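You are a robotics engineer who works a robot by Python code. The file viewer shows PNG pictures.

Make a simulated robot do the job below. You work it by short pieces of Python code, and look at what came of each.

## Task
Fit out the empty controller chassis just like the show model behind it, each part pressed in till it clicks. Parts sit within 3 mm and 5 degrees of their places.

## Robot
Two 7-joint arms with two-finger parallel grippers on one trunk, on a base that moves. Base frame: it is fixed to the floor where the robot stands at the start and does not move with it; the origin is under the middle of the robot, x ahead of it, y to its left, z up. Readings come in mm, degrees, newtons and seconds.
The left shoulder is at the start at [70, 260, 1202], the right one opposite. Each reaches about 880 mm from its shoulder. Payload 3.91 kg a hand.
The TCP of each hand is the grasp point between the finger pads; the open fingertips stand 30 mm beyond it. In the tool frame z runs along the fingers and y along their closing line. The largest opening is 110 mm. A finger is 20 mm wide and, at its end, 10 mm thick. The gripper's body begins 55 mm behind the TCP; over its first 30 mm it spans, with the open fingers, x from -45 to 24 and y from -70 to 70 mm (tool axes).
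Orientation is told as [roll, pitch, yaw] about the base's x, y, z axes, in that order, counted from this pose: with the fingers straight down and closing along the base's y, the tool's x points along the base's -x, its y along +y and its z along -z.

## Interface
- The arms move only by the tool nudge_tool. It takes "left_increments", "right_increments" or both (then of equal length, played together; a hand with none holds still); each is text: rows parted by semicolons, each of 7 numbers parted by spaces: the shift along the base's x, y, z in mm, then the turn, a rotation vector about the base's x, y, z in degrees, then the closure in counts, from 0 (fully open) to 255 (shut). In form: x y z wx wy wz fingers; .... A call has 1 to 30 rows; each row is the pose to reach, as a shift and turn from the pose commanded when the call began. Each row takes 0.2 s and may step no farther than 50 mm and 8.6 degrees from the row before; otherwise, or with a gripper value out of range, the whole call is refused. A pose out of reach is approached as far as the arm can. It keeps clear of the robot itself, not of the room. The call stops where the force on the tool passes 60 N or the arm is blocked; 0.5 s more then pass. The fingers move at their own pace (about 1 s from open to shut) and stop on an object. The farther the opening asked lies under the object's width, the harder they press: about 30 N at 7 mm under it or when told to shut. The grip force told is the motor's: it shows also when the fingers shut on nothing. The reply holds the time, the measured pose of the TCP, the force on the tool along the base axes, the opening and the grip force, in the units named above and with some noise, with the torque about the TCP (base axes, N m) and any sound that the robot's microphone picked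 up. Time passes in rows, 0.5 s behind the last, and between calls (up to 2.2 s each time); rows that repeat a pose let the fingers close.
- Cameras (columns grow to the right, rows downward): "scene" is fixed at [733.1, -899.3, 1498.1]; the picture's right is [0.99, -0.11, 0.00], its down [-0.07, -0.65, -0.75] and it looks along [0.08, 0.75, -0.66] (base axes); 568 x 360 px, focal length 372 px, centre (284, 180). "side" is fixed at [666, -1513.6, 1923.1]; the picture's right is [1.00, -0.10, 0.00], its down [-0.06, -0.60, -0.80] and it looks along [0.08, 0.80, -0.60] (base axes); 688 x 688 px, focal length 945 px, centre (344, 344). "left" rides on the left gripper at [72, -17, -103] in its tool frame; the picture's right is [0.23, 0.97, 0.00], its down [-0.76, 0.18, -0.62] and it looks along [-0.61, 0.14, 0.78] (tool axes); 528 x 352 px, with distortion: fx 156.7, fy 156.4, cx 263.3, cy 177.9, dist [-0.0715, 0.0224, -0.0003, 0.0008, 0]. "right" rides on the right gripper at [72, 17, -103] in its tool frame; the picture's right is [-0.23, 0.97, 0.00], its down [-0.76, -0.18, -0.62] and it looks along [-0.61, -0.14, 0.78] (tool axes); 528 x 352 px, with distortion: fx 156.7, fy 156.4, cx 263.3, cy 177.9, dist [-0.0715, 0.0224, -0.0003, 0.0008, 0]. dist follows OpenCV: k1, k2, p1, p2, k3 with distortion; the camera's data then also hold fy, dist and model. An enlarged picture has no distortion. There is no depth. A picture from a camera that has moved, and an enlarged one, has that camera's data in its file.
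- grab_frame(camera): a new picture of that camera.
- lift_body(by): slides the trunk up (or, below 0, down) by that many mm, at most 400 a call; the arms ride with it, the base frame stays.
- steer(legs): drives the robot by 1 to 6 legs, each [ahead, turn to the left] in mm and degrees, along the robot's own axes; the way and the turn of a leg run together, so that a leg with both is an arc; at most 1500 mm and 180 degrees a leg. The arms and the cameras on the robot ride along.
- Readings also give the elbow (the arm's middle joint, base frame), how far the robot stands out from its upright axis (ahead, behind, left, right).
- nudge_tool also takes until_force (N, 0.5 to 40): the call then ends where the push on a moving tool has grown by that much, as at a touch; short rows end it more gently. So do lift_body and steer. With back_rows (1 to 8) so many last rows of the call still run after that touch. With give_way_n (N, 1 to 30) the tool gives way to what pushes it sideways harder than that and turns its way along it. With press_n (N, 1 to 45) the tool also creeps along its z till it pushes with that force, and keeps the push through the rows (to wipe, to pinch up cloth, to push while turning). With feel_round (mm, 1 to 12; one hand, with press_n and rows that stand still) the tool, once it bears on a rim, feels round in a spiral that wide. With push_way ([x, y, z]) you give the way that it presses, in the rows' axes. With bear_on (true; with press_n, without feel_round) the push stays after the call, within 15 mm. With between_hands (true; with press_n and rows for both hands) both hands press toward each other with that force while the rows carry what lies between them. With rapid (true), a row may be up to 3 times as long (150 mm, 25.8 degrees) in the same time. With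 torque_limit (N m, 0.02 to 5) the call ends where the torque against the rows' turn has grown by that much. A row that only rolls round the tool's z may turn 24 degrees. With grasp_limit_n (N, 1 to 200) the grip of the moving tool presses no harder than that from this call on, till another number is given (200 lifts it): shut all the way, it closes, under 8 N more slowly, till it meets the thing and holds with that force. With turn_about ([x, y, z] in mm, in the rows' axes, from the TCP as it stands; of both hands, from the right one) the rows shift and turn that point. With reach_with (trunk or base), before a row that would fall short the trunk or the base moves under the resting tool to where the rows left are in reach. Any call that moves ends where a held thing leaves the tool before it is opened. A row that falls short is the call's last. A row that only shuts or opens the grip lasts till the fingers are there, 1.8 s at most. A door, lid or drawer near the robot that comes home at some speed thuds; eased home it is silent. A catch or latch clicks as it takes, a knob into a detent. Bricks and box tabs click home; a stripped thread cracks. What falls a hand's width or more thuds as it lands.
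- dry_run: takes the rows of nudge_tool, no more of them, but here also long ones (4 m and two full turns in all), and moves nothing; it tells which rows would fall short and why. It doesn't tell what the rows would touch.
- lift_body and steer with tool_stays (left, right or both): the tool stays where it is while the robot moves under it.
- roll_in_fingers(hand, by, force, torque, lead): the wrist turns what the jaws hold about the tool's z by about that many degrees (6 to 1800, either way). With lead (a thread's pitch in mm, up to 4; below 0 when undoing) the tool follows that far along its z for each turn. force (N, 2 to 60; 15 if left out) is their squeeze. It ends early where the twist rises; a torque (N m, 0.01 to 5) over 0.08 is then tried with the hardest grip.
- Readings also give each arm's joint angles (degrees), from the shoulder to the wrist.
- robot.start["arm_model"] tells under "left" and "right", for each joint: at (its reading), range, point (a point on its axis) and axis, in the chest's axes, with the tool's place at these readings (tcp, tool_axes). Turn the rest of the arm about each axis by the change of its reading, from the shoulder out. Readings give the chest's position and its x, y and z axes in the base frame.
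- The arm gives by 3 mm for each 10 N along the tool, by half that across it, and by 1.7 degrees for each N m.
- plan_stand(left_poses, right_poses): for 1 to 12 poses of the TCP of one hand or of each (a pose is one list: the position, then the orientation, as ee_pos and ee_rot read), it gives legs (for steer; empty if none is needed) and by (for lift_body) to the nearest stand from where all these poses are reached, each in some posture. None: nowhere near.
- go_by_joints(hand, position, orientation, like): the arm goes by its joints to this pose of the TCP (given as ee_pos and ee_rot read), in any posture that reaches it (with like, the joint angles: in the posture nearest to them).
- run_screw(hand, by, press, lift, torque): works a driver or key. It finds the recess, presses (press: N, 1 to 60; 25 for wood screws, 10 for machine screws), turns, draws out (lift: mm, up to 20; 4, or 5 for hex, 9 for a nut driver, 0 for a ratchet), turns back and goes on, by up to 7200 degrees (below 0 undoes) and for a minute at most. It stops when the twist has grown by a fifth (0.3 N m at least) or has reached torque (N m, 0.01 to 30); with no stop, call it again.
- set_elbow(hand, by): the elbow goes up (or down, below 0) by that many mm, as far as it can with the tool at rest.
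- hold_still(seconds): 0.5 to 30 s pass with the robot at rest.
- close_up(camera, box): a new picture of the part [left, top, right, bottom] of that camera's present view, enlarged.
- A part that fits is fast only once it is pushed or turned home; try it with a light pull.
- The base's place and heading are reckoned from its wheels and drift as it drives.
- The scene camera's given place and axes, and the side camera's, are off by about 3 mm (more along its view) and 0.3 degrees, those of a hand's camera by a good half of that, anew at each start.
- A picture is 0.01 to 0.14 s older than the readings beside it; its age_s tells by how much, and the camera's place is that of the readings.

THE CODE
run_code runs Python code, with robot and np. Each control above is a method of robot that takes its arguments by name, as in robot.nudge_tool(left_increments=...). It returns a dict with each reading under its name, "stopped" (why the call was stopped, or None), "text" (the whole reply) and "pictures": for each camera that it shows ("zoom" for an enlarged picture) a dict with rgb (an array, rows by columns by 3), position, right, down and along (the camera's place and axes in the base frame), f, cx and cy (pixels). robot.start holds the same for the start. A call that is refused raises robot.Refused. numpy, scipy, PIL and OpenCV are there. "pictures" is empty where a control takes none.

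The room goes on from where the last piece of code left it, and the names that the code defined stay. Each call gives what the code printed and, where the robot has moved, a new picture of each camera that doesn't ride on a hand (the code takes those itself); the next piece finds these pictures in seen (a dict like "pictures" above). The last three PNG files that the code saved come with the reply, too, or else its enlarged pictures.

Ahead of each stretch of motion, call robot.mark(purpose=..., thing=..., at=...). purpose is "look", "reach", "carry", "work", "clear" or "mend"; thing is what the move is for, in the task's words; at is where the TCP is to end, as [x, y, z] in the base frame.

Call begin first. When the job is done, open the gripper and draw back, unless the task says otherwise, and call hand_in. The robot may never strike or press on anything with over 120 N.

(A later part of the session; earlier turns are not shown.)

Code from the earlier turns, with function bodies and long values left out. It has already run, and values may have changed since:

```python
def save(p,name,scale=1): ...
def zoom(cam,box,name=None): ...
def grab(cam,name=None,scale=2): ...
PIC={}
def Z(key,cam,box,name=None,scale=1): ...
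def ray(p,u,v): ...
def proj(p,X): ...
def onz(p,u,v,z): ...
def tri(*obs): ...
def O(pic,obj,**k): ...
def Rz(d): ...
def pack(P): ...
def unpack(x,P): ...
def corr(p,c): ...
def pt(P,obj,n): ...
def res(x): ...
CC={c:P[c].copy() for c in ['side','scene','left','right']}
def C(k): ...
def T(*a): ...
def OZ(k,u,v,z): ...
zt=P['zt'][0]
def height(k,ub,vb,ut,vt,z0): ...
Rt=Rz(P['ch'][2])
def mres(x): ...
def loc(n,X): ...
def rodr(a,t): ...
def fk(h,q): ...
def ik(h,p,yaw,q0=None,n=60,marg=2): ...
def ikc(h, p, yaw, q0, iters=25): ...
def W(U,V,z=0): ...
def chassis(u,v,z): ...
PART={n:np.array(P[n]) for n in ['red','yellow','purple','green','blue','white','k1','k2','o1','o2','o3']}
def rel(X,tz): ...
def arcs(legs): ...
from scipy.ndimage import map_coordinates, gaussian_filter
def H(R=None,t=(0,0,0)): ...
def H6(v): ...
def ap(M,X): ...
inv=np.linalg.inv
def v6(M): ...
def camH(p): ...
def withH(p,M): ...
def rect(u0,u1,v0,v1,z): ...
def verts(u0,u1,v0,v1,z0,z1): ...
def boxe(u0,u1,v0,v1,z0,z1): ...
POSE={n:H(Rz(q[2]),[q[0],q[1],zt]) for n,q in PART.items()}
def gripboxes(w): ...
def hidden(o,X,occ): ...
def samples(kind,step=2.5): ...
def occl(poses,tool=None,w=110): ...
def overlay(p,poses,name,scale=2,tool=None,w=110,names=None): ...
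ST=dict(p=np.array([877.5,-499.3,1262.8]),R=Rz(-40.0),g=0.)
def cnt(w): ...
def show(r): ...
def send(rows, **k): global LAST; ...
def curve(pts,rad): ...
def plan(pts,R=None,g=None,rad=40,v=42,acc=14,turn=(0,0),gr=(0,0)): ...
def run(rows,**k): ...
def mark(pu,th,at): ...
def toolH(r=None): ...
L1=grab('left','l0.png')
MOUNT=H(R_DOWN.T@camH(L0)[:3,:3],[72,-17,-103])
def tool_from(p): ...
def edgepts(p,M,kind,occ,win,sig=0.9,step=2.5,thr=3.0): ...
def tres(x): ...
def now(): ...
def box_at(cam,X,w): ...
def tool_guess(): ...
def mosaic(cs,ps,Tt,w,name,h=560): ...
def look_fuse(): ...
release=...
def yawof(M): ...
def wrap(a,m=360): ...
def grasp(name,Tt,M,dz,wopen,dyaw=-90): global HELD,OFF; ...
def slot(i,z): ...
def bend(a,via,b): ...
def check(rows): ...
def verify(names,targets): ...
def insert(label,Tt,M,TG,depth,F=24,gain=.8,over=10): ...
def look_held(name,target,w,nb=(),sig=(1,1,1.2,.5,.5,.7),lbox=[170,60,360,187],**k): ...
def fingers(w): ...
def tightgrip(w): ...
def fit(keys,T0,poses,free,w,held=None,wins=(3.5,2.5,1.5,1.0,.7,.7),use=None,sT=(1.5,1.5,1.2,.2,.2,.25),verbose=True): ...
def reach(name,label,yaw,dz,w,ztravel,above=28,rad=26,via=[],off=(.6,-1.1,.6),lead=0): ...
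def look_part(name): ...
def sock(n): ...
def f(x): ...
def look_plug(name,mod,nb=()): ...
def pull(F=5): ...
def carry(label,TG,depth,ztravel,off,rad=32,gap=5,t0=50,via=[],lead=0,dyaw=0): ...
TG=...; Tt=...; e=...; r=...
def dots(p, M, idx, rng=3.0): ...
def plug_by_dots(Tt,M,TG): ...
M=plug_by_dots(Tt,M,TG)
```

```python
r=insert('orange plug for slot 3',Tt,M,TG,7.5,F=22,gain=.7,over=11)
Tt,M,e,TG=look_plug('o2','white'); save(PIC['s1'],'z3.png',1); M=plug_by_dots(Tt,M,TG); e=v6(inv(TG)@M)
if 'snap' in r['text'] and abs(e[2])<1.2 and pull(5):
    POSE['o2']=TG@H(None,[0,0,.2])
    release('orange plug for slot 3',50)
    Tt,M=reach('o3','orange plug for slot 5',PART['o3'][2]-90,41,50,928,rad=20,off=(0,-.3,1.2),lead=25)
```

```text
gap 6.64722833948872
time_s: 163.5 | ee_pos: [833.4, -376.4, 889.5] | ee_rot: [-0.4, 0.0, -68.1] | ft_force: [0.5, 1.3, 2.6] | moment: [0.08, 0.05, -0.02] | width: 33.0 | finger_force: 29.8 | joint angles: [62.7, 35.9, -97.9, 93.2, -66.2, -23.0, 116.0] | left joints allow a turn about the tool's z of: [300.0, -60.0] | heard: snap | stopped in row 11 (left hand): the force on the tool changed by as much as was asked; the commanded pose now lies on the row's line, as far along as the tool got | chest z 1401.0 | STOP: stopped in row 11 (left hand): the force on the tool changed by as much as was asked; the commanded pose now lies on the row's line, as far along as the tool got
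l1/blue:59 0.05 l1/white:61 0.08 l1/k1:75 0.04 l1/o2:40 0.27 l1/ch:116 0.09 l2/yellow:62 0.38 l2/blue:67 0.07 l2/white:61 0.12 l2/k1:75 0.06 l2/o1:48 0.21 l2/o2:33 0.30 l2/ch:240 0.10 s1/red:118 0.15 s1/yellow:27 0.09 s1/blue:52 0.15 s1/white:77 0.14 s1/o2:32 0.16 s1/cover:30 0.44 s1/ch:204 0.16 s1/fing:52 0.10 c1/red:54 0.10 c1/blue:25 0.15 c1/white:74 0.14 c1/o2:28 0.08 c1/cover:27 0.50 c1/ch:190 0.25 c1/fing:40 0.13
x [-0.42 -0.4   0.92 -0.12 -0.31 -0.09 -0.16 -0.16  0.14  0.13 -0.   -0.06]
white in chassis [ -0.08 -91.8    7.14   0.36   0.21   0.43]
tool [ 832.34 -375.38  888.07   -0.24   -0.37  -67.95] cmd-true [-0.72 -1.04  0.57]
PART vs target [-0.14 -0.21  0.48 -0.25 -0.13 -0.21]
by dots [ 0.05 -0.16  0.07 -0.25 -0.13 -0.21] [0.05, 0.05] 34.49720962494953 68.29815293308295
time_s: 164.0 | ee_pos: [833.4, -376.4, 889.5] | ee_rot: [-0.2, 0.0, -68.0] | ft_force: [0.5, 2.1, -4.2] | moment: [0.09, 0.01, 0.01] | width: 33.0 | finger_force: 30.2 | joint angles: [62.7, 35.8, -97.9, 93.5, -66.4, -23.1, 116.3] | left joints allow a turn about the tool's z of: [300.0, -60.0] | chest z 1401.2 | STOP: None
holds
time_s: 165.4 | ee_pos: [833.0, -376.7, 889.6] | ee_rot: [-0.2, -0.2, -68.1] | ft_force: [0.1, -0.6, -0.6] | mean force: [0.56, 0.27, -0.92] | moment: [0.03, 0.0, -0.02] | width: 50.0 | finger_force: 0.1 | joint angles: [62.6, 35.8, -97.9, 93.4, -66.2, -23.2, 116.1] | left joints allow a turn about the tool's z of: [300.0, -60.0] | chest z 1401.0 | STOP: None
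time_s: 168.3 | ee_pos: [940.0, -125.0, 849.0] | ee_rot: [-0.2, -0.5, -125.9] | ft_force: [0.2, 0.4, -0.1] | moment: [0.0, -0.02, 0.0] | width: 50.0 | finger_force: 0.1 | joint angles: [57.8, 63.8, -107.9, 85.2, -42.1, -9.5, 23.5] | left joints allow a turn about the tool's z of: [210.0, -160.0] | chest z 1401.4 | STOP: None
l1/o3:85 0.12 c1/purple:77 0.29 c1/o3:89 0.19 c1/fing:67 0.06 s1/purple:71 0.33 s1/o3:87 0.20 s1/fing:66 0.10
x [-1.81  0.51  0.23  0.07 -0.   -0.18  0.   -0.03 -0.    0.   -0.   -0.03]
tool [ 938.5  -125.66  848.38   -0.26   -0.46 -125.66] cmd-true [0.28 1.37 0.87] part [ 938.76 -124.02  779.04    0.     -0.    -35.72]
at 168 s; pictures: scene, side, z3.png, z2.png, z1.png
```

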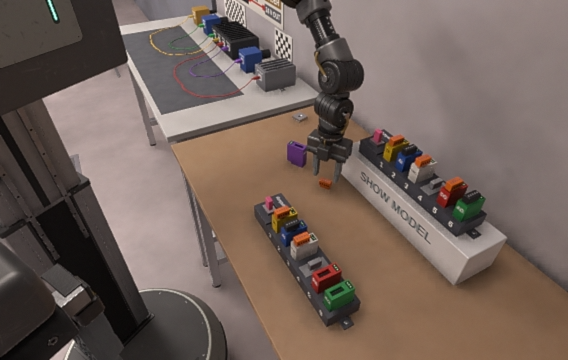

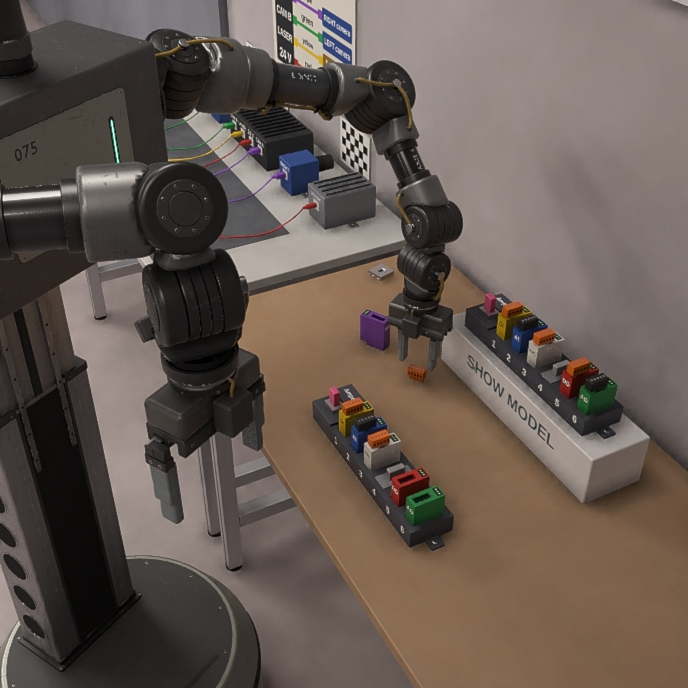

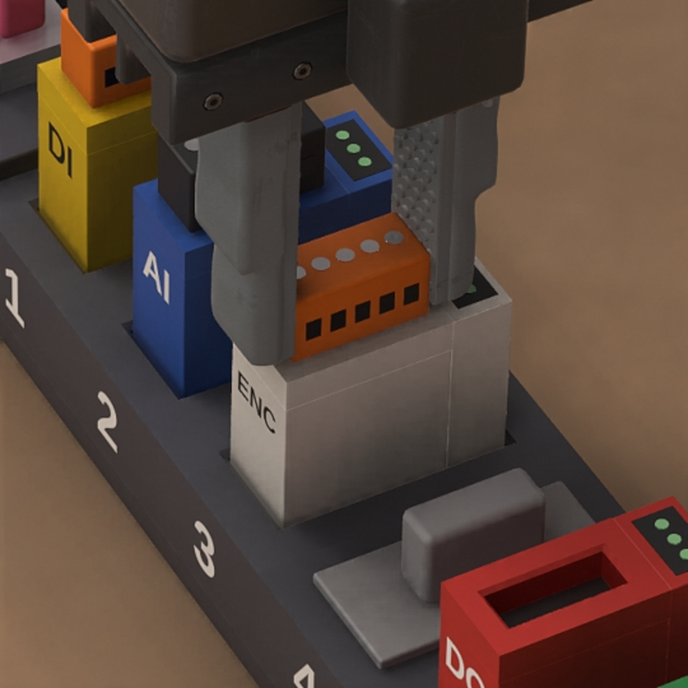

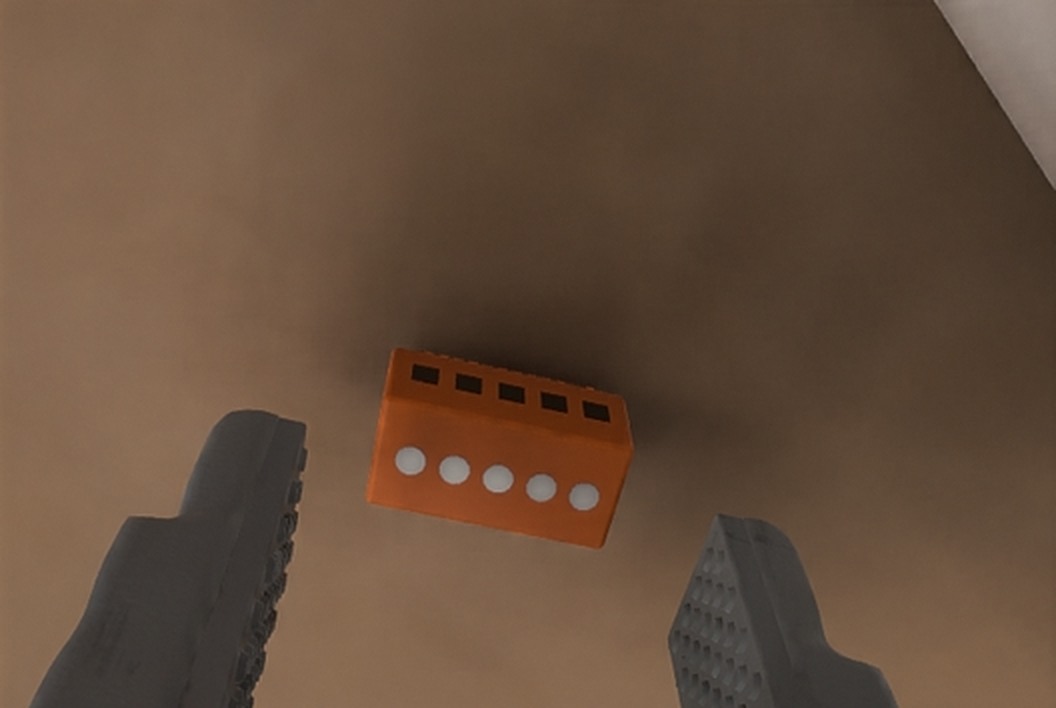

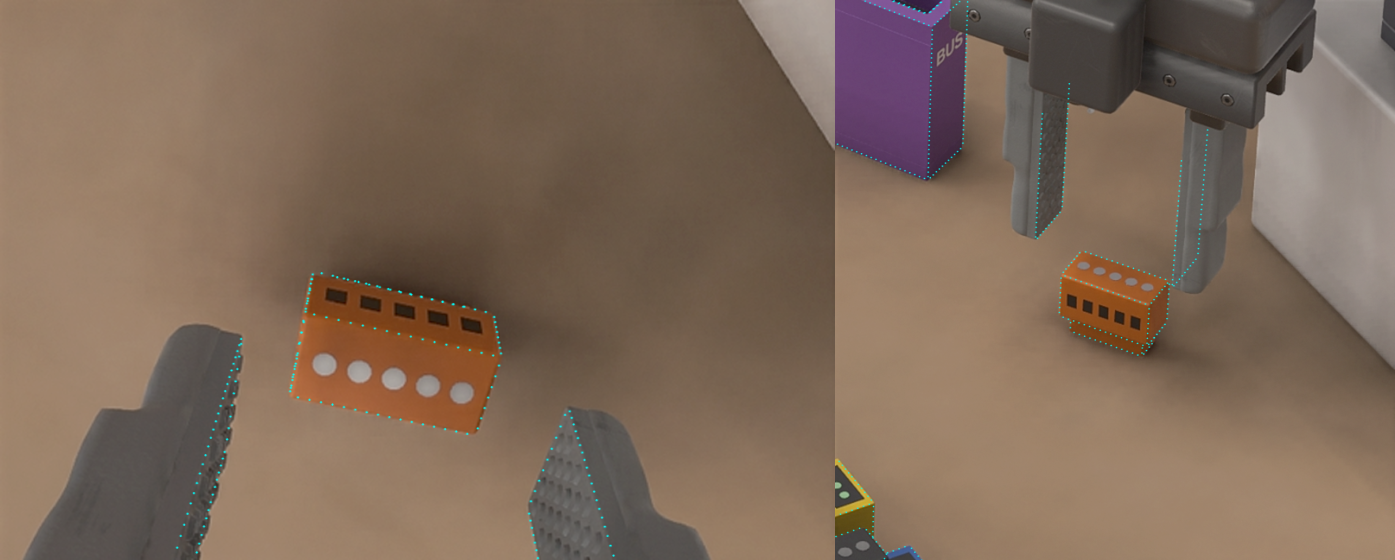

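```python
r=grasp('o3',Tt,M,41,45)
if 30<r['left_width']<36:
    r=carry('orange plug for slot 5',sock('red'),7.5,928,np.array([-0.8,-0.2,1.2]),t0=85,rad=36,lead=40)
    Tt,M,e,TG=look_plug('o3','red',nb=['green']); M=plug_by_dots(Tt,M,TG)
    save(PIC['l1'],'z2.png',2); overlay(C('s1'),{**POSE,'o3':M},'z3.png',1.5,Tt,33)
```

```text
corr [  0.27   1.64 -28.33] -0.06452327912477074
time_s: 170.0 | ee_pos: [941.5, -122.8, 819.1] | ee_rot: [0.1, -0.4, -125.6] | ft_force: [-0.3, 0.0, 0.3] | moment: [0.01, -0.01, -0.01] | width: 32.8 | finger_force: 29.8 | joint angles: [54.0, 60.8, -107.9, 79.6, -37.9, -8.4, 21.9] | left joints allow a turn about the tool's z of: [210.0, -160.0] | chest z 1401.4 | STOP: None
time_s: 173.2 | ee_pos: [868.3, -461.2, 899.2] | ee_rot: [-0.1, -0.4, -68.3] | ft_force: [1.2, 0.5, -0.1] | moment: [0.0, 0.0, -0.03] | width: 32.8 | finger_force: 30.5 | joint angles: [65.5, 24.5, -94.4, 73.5, -68.9, -17.1, 108.3] | left joints allow a turn about the tool's z of: [300.0, -70.0] | chest z 1401.3 | STOP: None
l1/red:88 0.13 l1/o3:61 0.14 l1/cover:42 0.06 l1/ch:112 0.11 l2/red:87 0.17 l2/white:66 0.25 l2/o2:54 0.18 l2/o3:49 0.25 l2/cover:70 0.08 l2/ch:201 0.16 s1/red:108 0.15 s1/green:159 0.14 s1/white:43 0.24 s1/o3:28 0.23 s1/cover:24 0.46 s1/ch:201 0.16 s1/fing:49 0.18 c1/red:103 0.25 c1/green:142 0.21 c1/o3:22 0.24 c1/cover:22 0.32 c1/ch:161 0.28 c1/fing:30 0.04
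x [-1.58  0.26  0.42  0.19 -0.51  0.08 -0.93  0.56  4.29 -0.06 -0.01  0.49]
red in chassis [  -0.15 -184.16    7.2    -0.49    0.25    0.17]
green in chassis [  -0.01 -230.43    7.7     0.09   -0.1    -0.02]
tool [ 867.52 -459.97  898.25   -0.32   -0.86  -68.36] cmd-true [-2.38 -1.69  3.21]
PART vs target [ 0.65  0.64 15.52  0.03 -0.2   0.25]
by dots [ 1.42 -1.3  12.77  0.03 -0.2   0.25] [0.07, 0.07] 35.45669108641124 66.51028649989865
at 173 s; pictures: scene, side, z1.png, z2.png, z3.png
```

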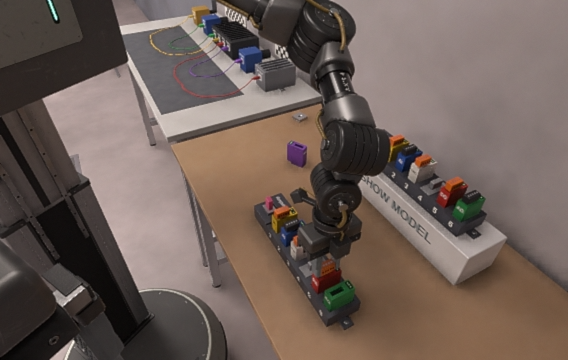

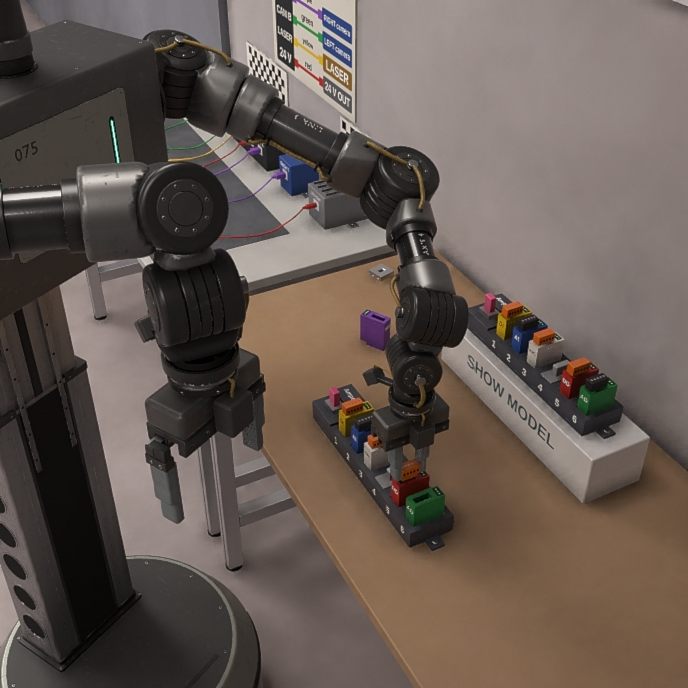

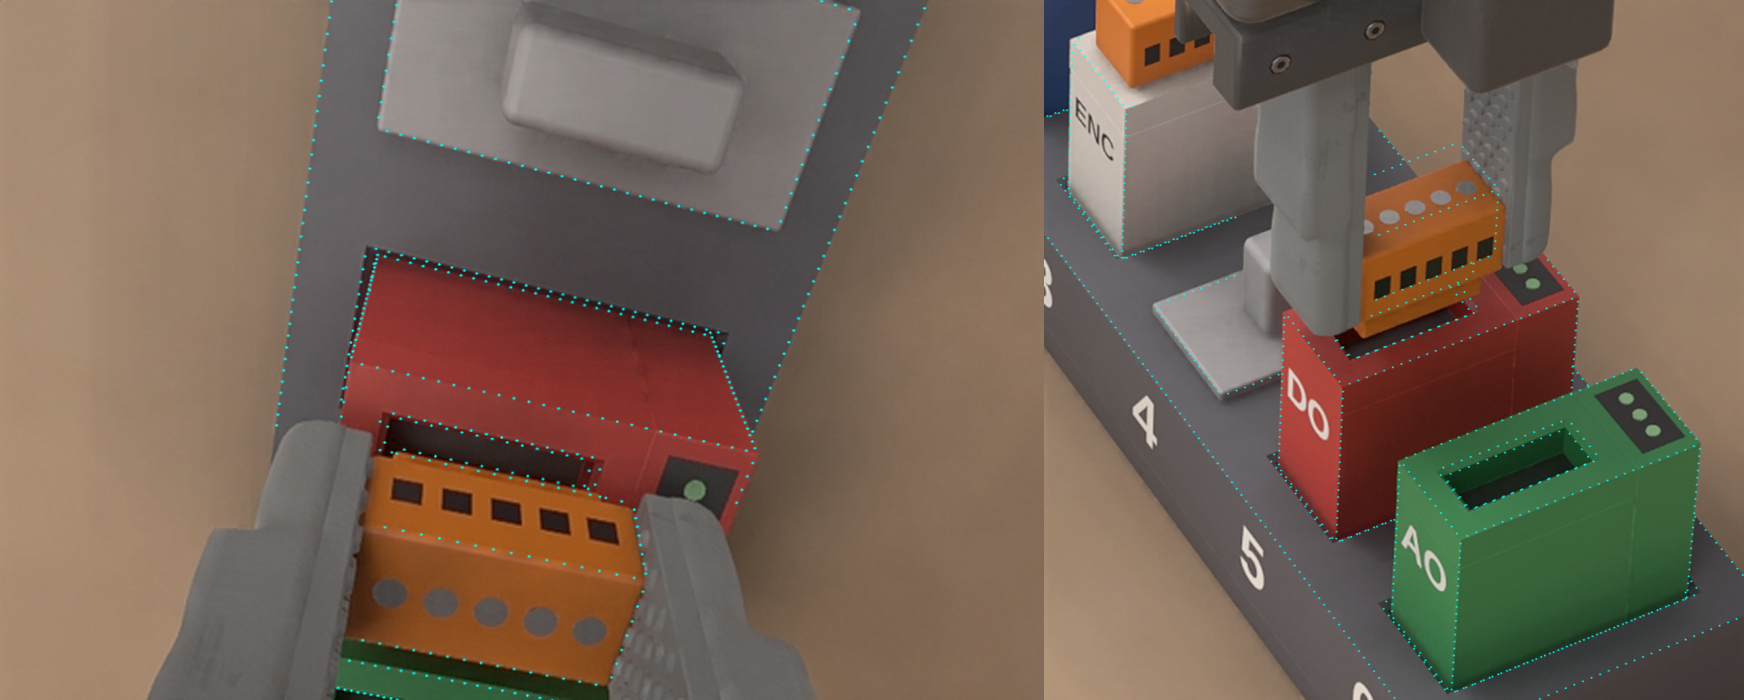

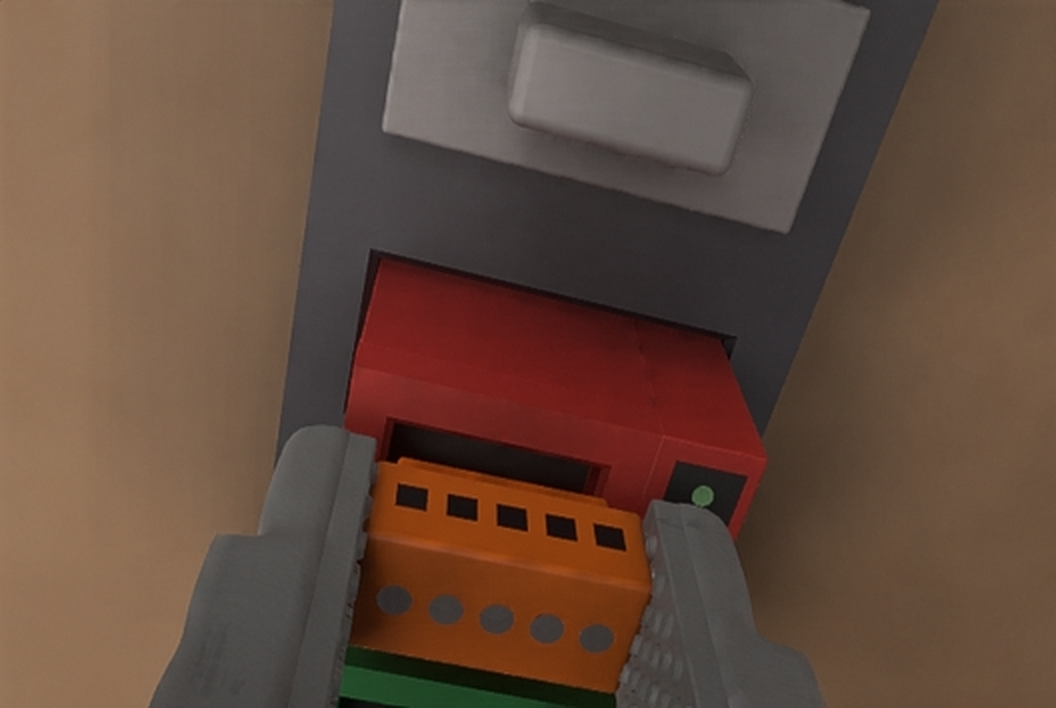

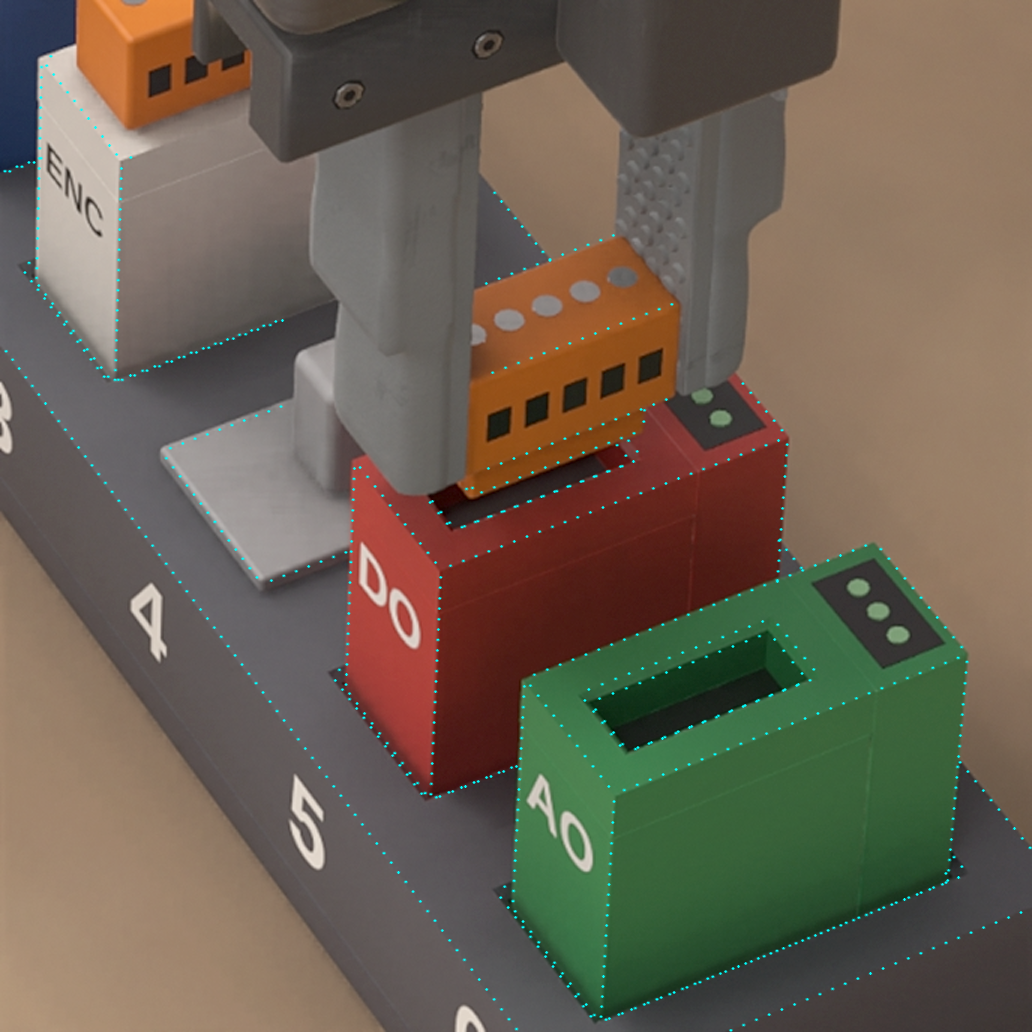

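```python
HELD=inv(Tt)@M
Tt,M,e,TG=look_plug('o3','red'); M2=plug_by_dots(Tt,M,TG); print('held',v6(inv(Tt)@M2))
assert np.linalg.norm(M2[:3,3]-M[:3,3])<.8
M=M2; HELD=inv(Tt)@M
r=insert('orange plug for slot 5',Tt,M,TG,7.5,F=22,gain=.8,over=11)
Tt,M,e,TG=look_plug('o3','red'); save(PIC['s1'],'z3.png',1.5); M=plug_by_dots(Tt,M,TG); e=v6(inv(TG)@M)
```

```text
l1/red:89 0.13 l1/o3:51 0.23 l1/cover:42 0.08 l1/ch:102 0.09 l2/red:89 0.13 l2/white:67 0.33 l2/o2:54 0.18 l2/o3:41 0.28 l2/cover:70 0.08 l2/ch:191 0.14 s1/red:109 0.15 s1/green:160 0.12 s1/white:43 0.24 s1/o3:43 0.17 s1/cover:25 0.47 s1/ch:199 0.16 s1/fing:50 0.19 c1/red:104 0.24 c1/green:142 0.21 c1/o3:27 0.14 c1/cover:21 0.32 c1/ch:161 0.27 c1/fing:26 0.04
x [-1.64  0.21  0.6   0.15 -0.49  0.08 -0.05 -0.02 -0.38 -0.05  0.04  0.12]
red in chassis [  -0.16 -184.06    7.09   -0.43    0.29    0.21]
tool [ 867.49 -460.04  898.07   -0.28   -0.84  -68.36] cmd-true [-2.36 -1.61  3.4 ]
PART vs target [ 1.33 -1.38 12.32 -0.05 -0.24  0.33]
by dots [ 1.42 -1.44 12.6  -0.05 -0.24  0.33] [0.11, 0.11] 36.03795408457201 70.17422408381078
held [  -1.13    0.07   39.57 -179.65    0.24   89.38]
gap 5.104580901806344
time_s: 176.1 | ee_pos: [867.8, -460.9, 887.5] | ee_rot: [0.3, -0.1, -68.3] | ft_force: [2.1, 2.1, 3.0] | moment: [0.06, 0.03, 0.0] | width: 32.8 | finger_force: 30.5 | joint angles: [64.3, 23.5, -94.6, 71.2, -67.9, -17.7, 107.1] | left joints allow a turn about the tool's z of: [300.0, -80.0] | heard: snap | stopped in row 11 (left hand): the force on the tool changed by as much as was asked; the commanded pose now lies on the row's line, as far along as the tool got | chest z 1401.5 | STOP: stopped in row 11 (left hand): the force on the tool changed by as much as was asked; the commanded pose now lies on the row's line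, as far along as the tool got
l1/red:51 0.16 l1/o3:39 0.18 l1/cover:47 0.07 l1/ch:113 0.06 l2/red:60 0.20 l2/white:58 0.39 l2/o2:49 0.24 l2/o3:28 0.12 l2/cover:70 0.06 l2/ch:201 0.11 s1/red:56 0.12 s1/green:161 0.12 s1/white:23 0.18 s1/o3:25 0.19 s1/cover:25 0.47 s1/ch:203 0.17 s1/fing:48 0.17 c1/red:67 0.13 c1/green:145 0.20 c1/ch:139 0.27 c1/fing:21 0.08
x [-0.79 -0.66  0.7   0.16 -0.47  0.06  0.   -0.09  0.25  0.08  0.05 -0.14]
red in chassis [  -0.23 -184.09    6.95    0.27    0.31    0.24]
tool [ 865.83 -460.36  885.45    0.14   -0.57  -68.31] cmd-true [-2.14 -0.73  1.06]
PART vs target [ 0.16 -0.15  0.37 -0.41 -0.62  0.23]
by dots [ 0.1  -0.04  0.09 -0.41 -0.62  0.23] [0.15, 0.15] 37.249050387911865 72.4814842278071
at 176 s; pictures: scene, side, z1.png, z3.png
```

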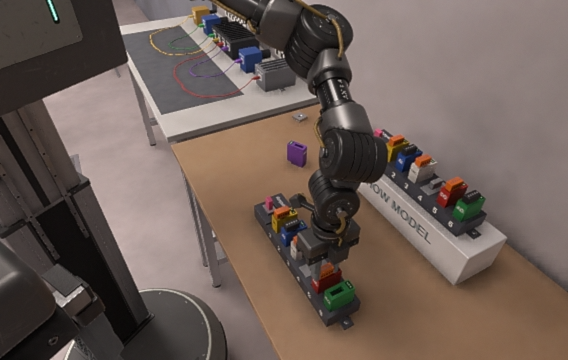

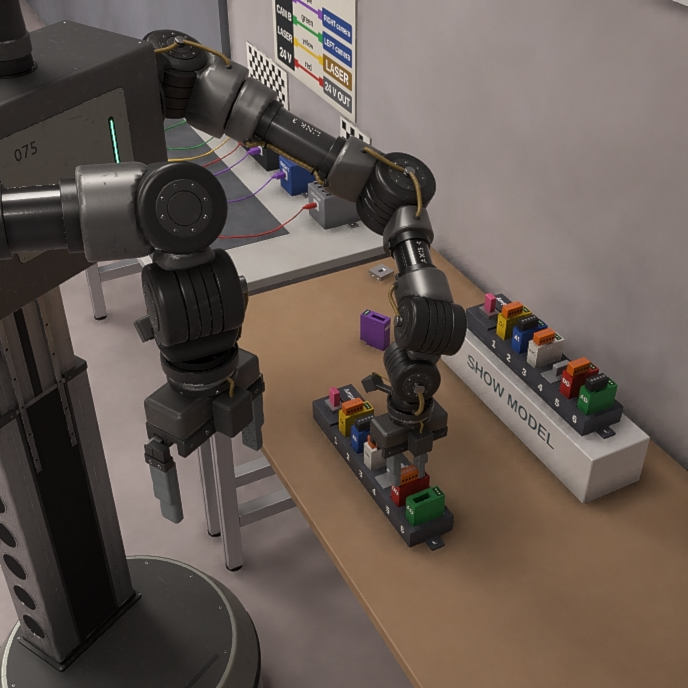

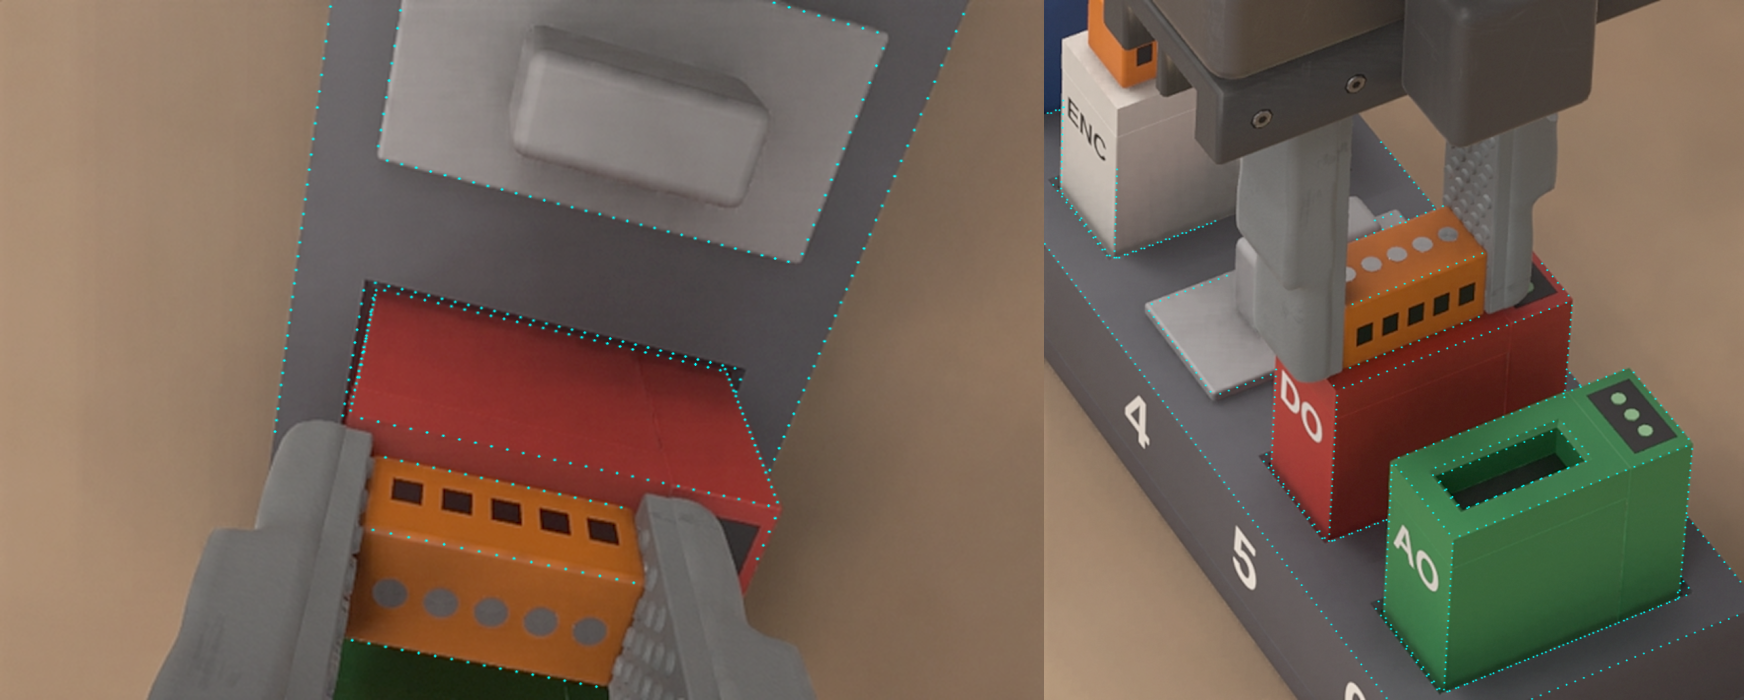

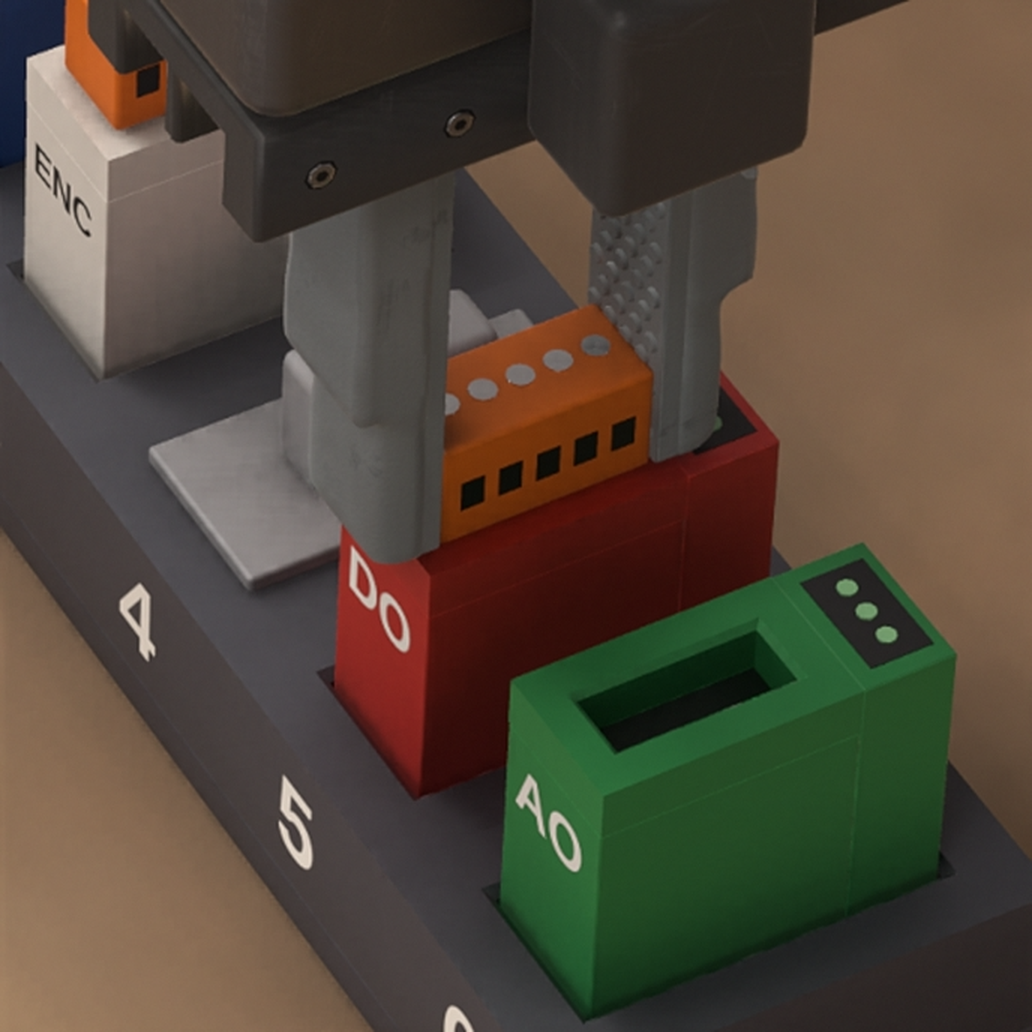

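```python
POSE['o3']=TG@H(None,[0,0,.2])
g=POSE['k2'][:3,3]+[0,0,41]; yk=PART['k2'][2]+90
for D in (130,160):
    sv=dict(ST); rows=plan([np.r_[ST['p'][:2],930],g+[0,0,32+D]],R=yk,rad=22,turn=(45,5))
    rows=rows[::2]+[(g+[0,0,32+D],Rz(yk),0),(g+[3,3,D-3],Rz(yk),0),(g+[0,0,D+60],Rz(yk),0)]+[(np.array([930,-150,930+D]),Rz(-20),0),(np.array([883,-504,930+D]),Rz(-68.3),0),(np.array([883,-504,875+D]),Rz(-68.3),0)]
    send(rows,dry=True)
    rl=Rz(-40).T@(g-[323,-287.6,1401-D]); print(D,ikc('left',rl,yk+40,[40,81,-120,57,3,26,100]))
```

```text
every row is in reach
130 (array([ 40.93,  81.32, -97.38,  40.64, -41.63,  33.48, 139.6 ]), np.float64(0.035346655870867875), np.float64(38.6393209979243))
every row is in reach
160 (array([ 44.68,  85.19, -94.25,  44.51, -48.5 ,  29.96, 135.41]), np.float64(0.04084158465105731), np.float64(35.49911931508937))
at 176 s; pictures: scene, side
```

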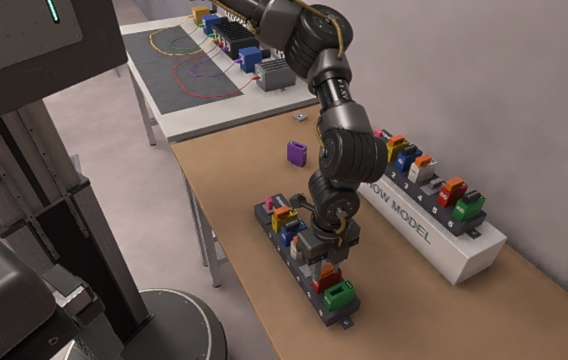

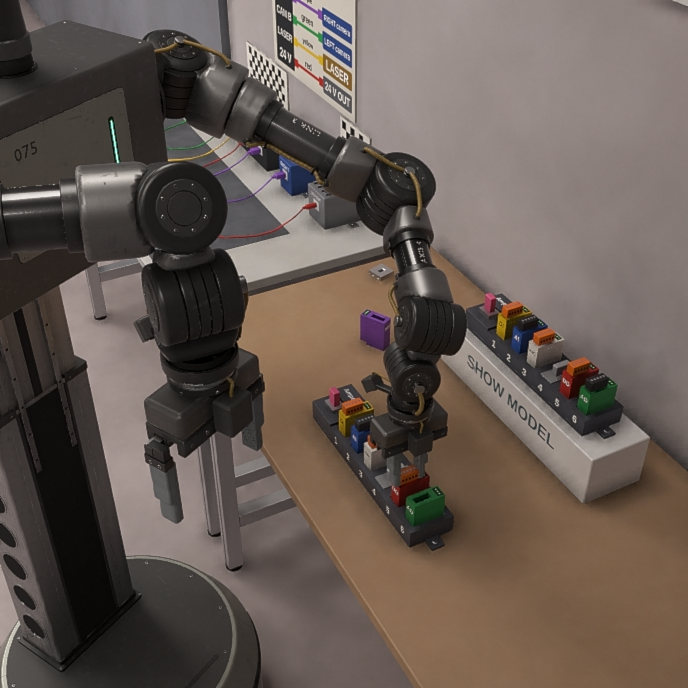

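```python
eb=[Rt.T@onz(L1,u/2,v/2,zt) for u,v in [(860,2),(960,122),(1054,214)]]; print('table back edge',eb,'k2',Rt.T@g)
assert min(e_[0] for e_ in eb)>1100
if pull(6):
    release('orange plug for slot 5',50)
    D=130; h=g+[-1.2,0,1.2]+[0,0,31+D]
    rows=plan([np.r_[ST['p'][:2],932],h],R=yk,rad=22,turn=(45,60)); check(rows)
    mark('reach','black plug for slot 6',g); r=run(rows)
    if not r['stopped'] and np.linalg.norm(np.array(r['left_ee_pos'])-h)<6:
        r=robot.lift_body(by=-D); LAST=r; show(r); ST['p'][2]-=D
        Tt,M=look_part('k2')
```

```text
table back edge [array([1111.28, -180.6 ,  779.05]), array([1110.6 , -268.89,  779.05]), array([1110.48, -368.93,  779.05])] k2 [1028.84 -158.83  820.05]
time_s: 176.6 | ee_pos: [867.9, -460.6, 887.5] | ee_rot: [0.1, -0.2, -68.4] | ft_force: [4.6, 1.2, -3.8] | moment: [0.08, -0.24, 0.1] | width: 32.8 | finger_force: 30.0 | joint angles: [64.2, 23.8, -94.5, 72.0, -67.9, -17.9, 107.2] | left joints allow a turn about the tool's z of: [300.0, -70.0] | chest z 1400.3 | STOP: None
holds
time_s: 178.2 | ee_pos: [867.8, -460.8, 887.2] | ee_rot: [0.2, -0.3, -68.4] | ft_force: [0.2, 0.0, 0.8] | mean force: [0.73, -0.07, -0.38] | moment: [-0.01, -0.03, -0.03] | width: 49.8 | finger_force: 0.1 | joint angles: [64.2, 23.7, -94.5, 71.7, -67.7, -17.8, 107.0] | left joints allow a turn about the tool's z of: [300.0, -80.0] | chest z 1401.8 | STOP: None
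time_s: 183.0 | ee_pos: [1015.6, 232.5, 981.3] | ee_rot: [-0.1, 0.1, 34.4] | ft_force: [0.4, 0.0, 0.1] | moment: [-0.02, -0.03, 0.02] | width: 49.8 | finger_force: 0.0 | joint angles: [44.0, 84.8, -92.4, 43.4, -49.8, 30.0, 134.1] | left joints allow a turn about the tool's z of: [310.0, -40.0] | chest z 1401.3 | STOP: None
time_s: 185.1 | ee_pos: [1014.2, 233.6, 852.9] | ee_rot: [-0.1, 0.0, 34.4] | ft_force: [-0.6, -0.5, 0.4] | moment: [0.0, -0.01, 0.04] | width: 49.8 | finger_force: 0.1 | joint angles: [47.6, 85.1, -97.4, 44.2, -48.3, 30.5, 135.5] | chest z 1272.6 | STOP: None
l1/k2:85 0.06 c1/k2:91 0.22 c1/fing:70 0.07 s1/k2:91 0.13 s1/fing:68 0.05
x [-0.15 -0.04  0.31  0.01 -0.01 -0.49  0.3  -0.39 -0.01  0.   -0.   -0.08]
tool [1013.3   234.12  851.99   -0.13    0.01   34.83] cmd-true [ 0.12 -1.11  0.25] part [1014.46  232.55  779.04    0.     -0.    -55.71]
at 185 s; pictures: scene, side, z2.png, z1.png
```

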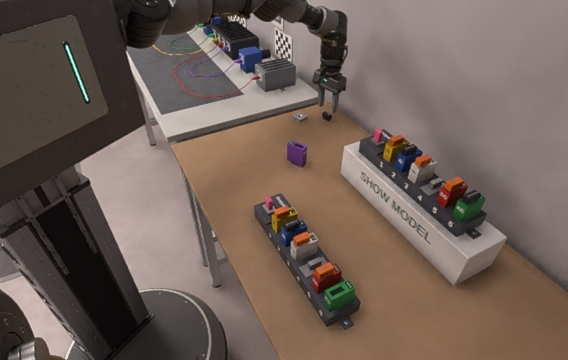

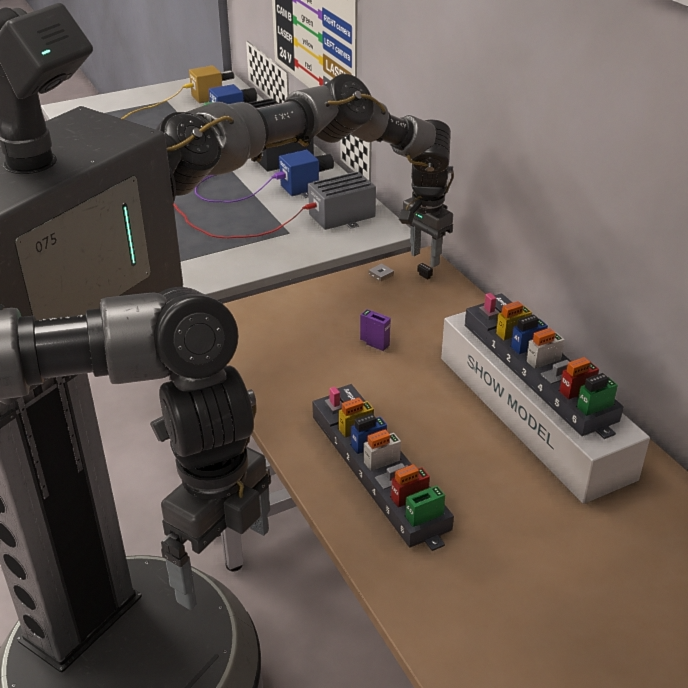

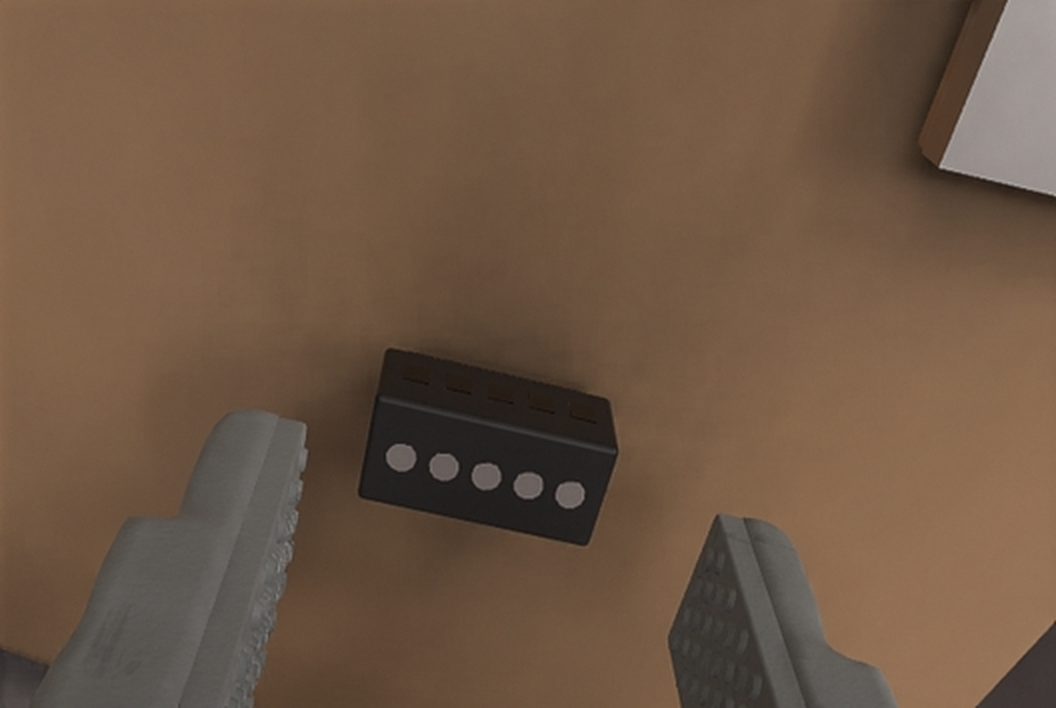

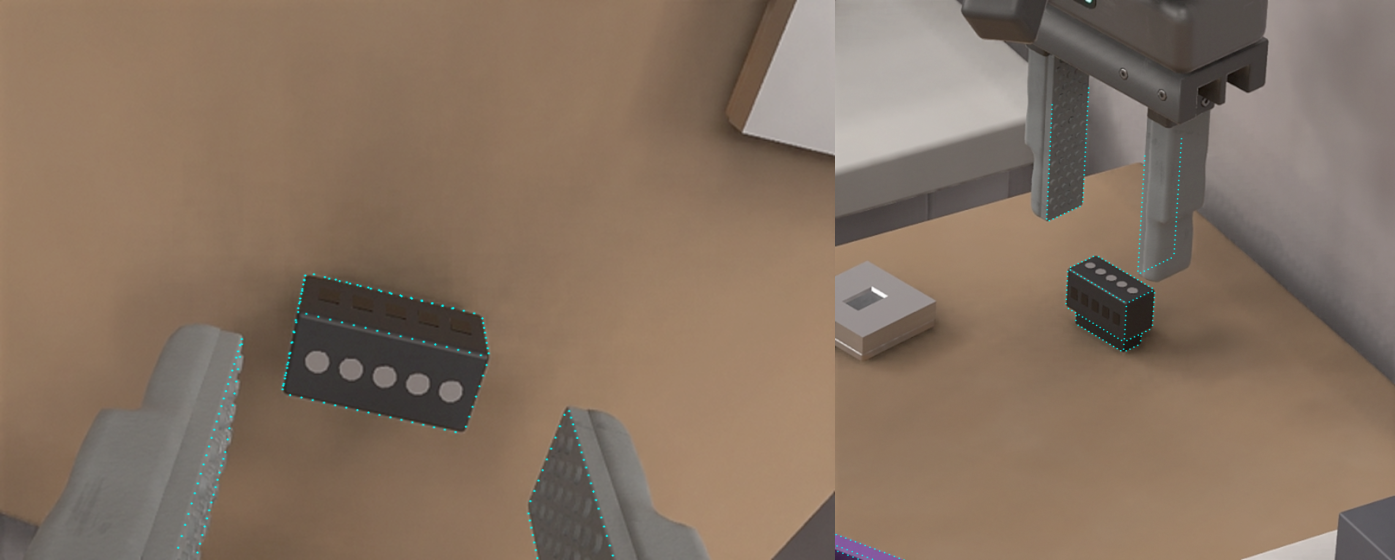

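```python
r=grasp('k2',Tt,M@H(Rz(180)),41.5,45)
if 30<r['left_width']<36:
    r=carry('black plug for slot 6',sock('green'),7.5,934,np.array([-1.8,-0.6,2.0]),t0=110,rad=36,lead=90)
    Tt,M,e,TG=look_plug('k2','green',nb=['red','o3']); M=plug_by_dots(Tt,M,TG); HELD=inv(Tt)@M
    Tt,M,e,TG=look_plug('k2','green'); M=plug_by_dots(Tt,M,TG); HELD=inv(Tt)@M; print('held',v6(HELD))
    save(PIC['l1'],'z2.png',2); overlay(C('s1'),{**POSE,'k2':M},'z3.png',1.5,Tt,33)
```

```text
corr [  1.17  -1.58 -31.45] -0.5427210540045735
time_s: 187.6 | ee_pos: [1016.8, 232.5, 819.8] | ee_rot: [-0.4, -0.3, 34.0] | ft_force: [-0.3, -0.1, 0.6] | moment: [0.02, 0.04, -0.01] | width: 32.7 | finger_force: 29.9 | joint angles: [41.2, 80.8, -97.5, 39.7, -41.4, 33.7, 139.1] | left joints allow a turn about the tool's z of: [330.0, -60.0] | chest z 1272.5 | STOP: None
time_s: 192.8 | ee_pos: [882.2, -505.6, 901.5] | ee_rot: [-0.3, -0.4, -68.1] | ft_force: [-0.6, -0.6, 1.0] | moment: [-0.03, 0.0, 0.04] | width: 32.7 | finger_force: 29.7 | joint angles: [89.1, 20.6, -111.6, 81.4, -67.7, 2.4, 123.2] | left joints allow a turn about the tool's z of: [310.0, -50.0] | chest z 1270.9 | STOP: None
l1/red:56 0.07 l1/green:91 0.12 l1/k2:51 0.08 l1/o3:72 0.06 l1/ch:116 0.06 l2/red:64 0.06 l2/green:91 0.14 l2/k2:45 0.10 l2/o3:75 0.05 l2/cover:64 0.11 l2/ch:209 0.06 s1/red:54 0.08 s1/green:108 0.13 s1/k2:42 0.12 s1/ch:169 0.18 s1/fing:48 0.26 c1/green:101 0.19 c1/k2:21 0.22 c1/ch:187 0.20 c1/fing:27 0.11
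x [-1.09  0.21  1.03 -0.03 -0.11  0.1  -0.03  0.51  0.31 -0.09 -0.03  0.22]
green in chassis [  -0.04 -230.38    7.15   -0.08    0.04    0.34]
red in chassis [  -0.26 -184.2     7.51    0.17    0.08    0.02]
o3 in chassis [  -7.66 -184.26   67.12    0.38    0.01    0.38]
tool [ 881.89 -505.22  899.58   -0.29   -0.51  -68.26] cmd-true [-0.44 -0.02  2.91]
PART vs target [-1.74 -0.08 12.43 -0.52  0.09 -0.09]
by dots [-1.88 -0.2  12.55 -0.52  0.09 -0.09] [0.03, 0.03] 36.647953691083885 74.91948136969978
l1/red:56 0.08 l1/green:92 0.10 l1/k2:51 0.08 l1/o3:72 0.06 l1/ch:114 0.06 l2/red:64 0.06 l2/green:91 0.11 l2/k2:45 0.09 l2/o3:75 0.05 l2/cover:64 0.11 l2/ch:208 0.05 s1/red:54 0.08 s1/green:108 0.14 s1/k2:43 0.12 s1/ch:170 0.17 s1/fing:47 0.28 c1/green:99 0.17 c1/k2:21 0.19 c1/ch:187 0.20 c1/fing:28 0.10
x [-1.09  0.21  1.09 -0.03 -0.1   0.1   0.1   0.11 -0.06 -0.09 -0.05  0.12]
green in chassis [  -0.1  -230.39    7.09   -0.1     0.09    0.43]
tool [ 881.9  -505.22  899.52   -0.29   -0.5   -68.26] cmd-true [-0.45 -0.01  2.96]
PART vs target [-1.77 -0.1  12.48 -0.59 -0.01 -0.07]
by dots [-1.86 -0.24 12.59 -0.59 -0.01 -0.07] [0.03, 0.03] 33.80398507799993 74.99154241253541
held [  0.36  -0.05  41.03 179.8    0.21  89.66]
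at 193 s; pictures: scene, side, z1.png, z2.png, z3.png
```

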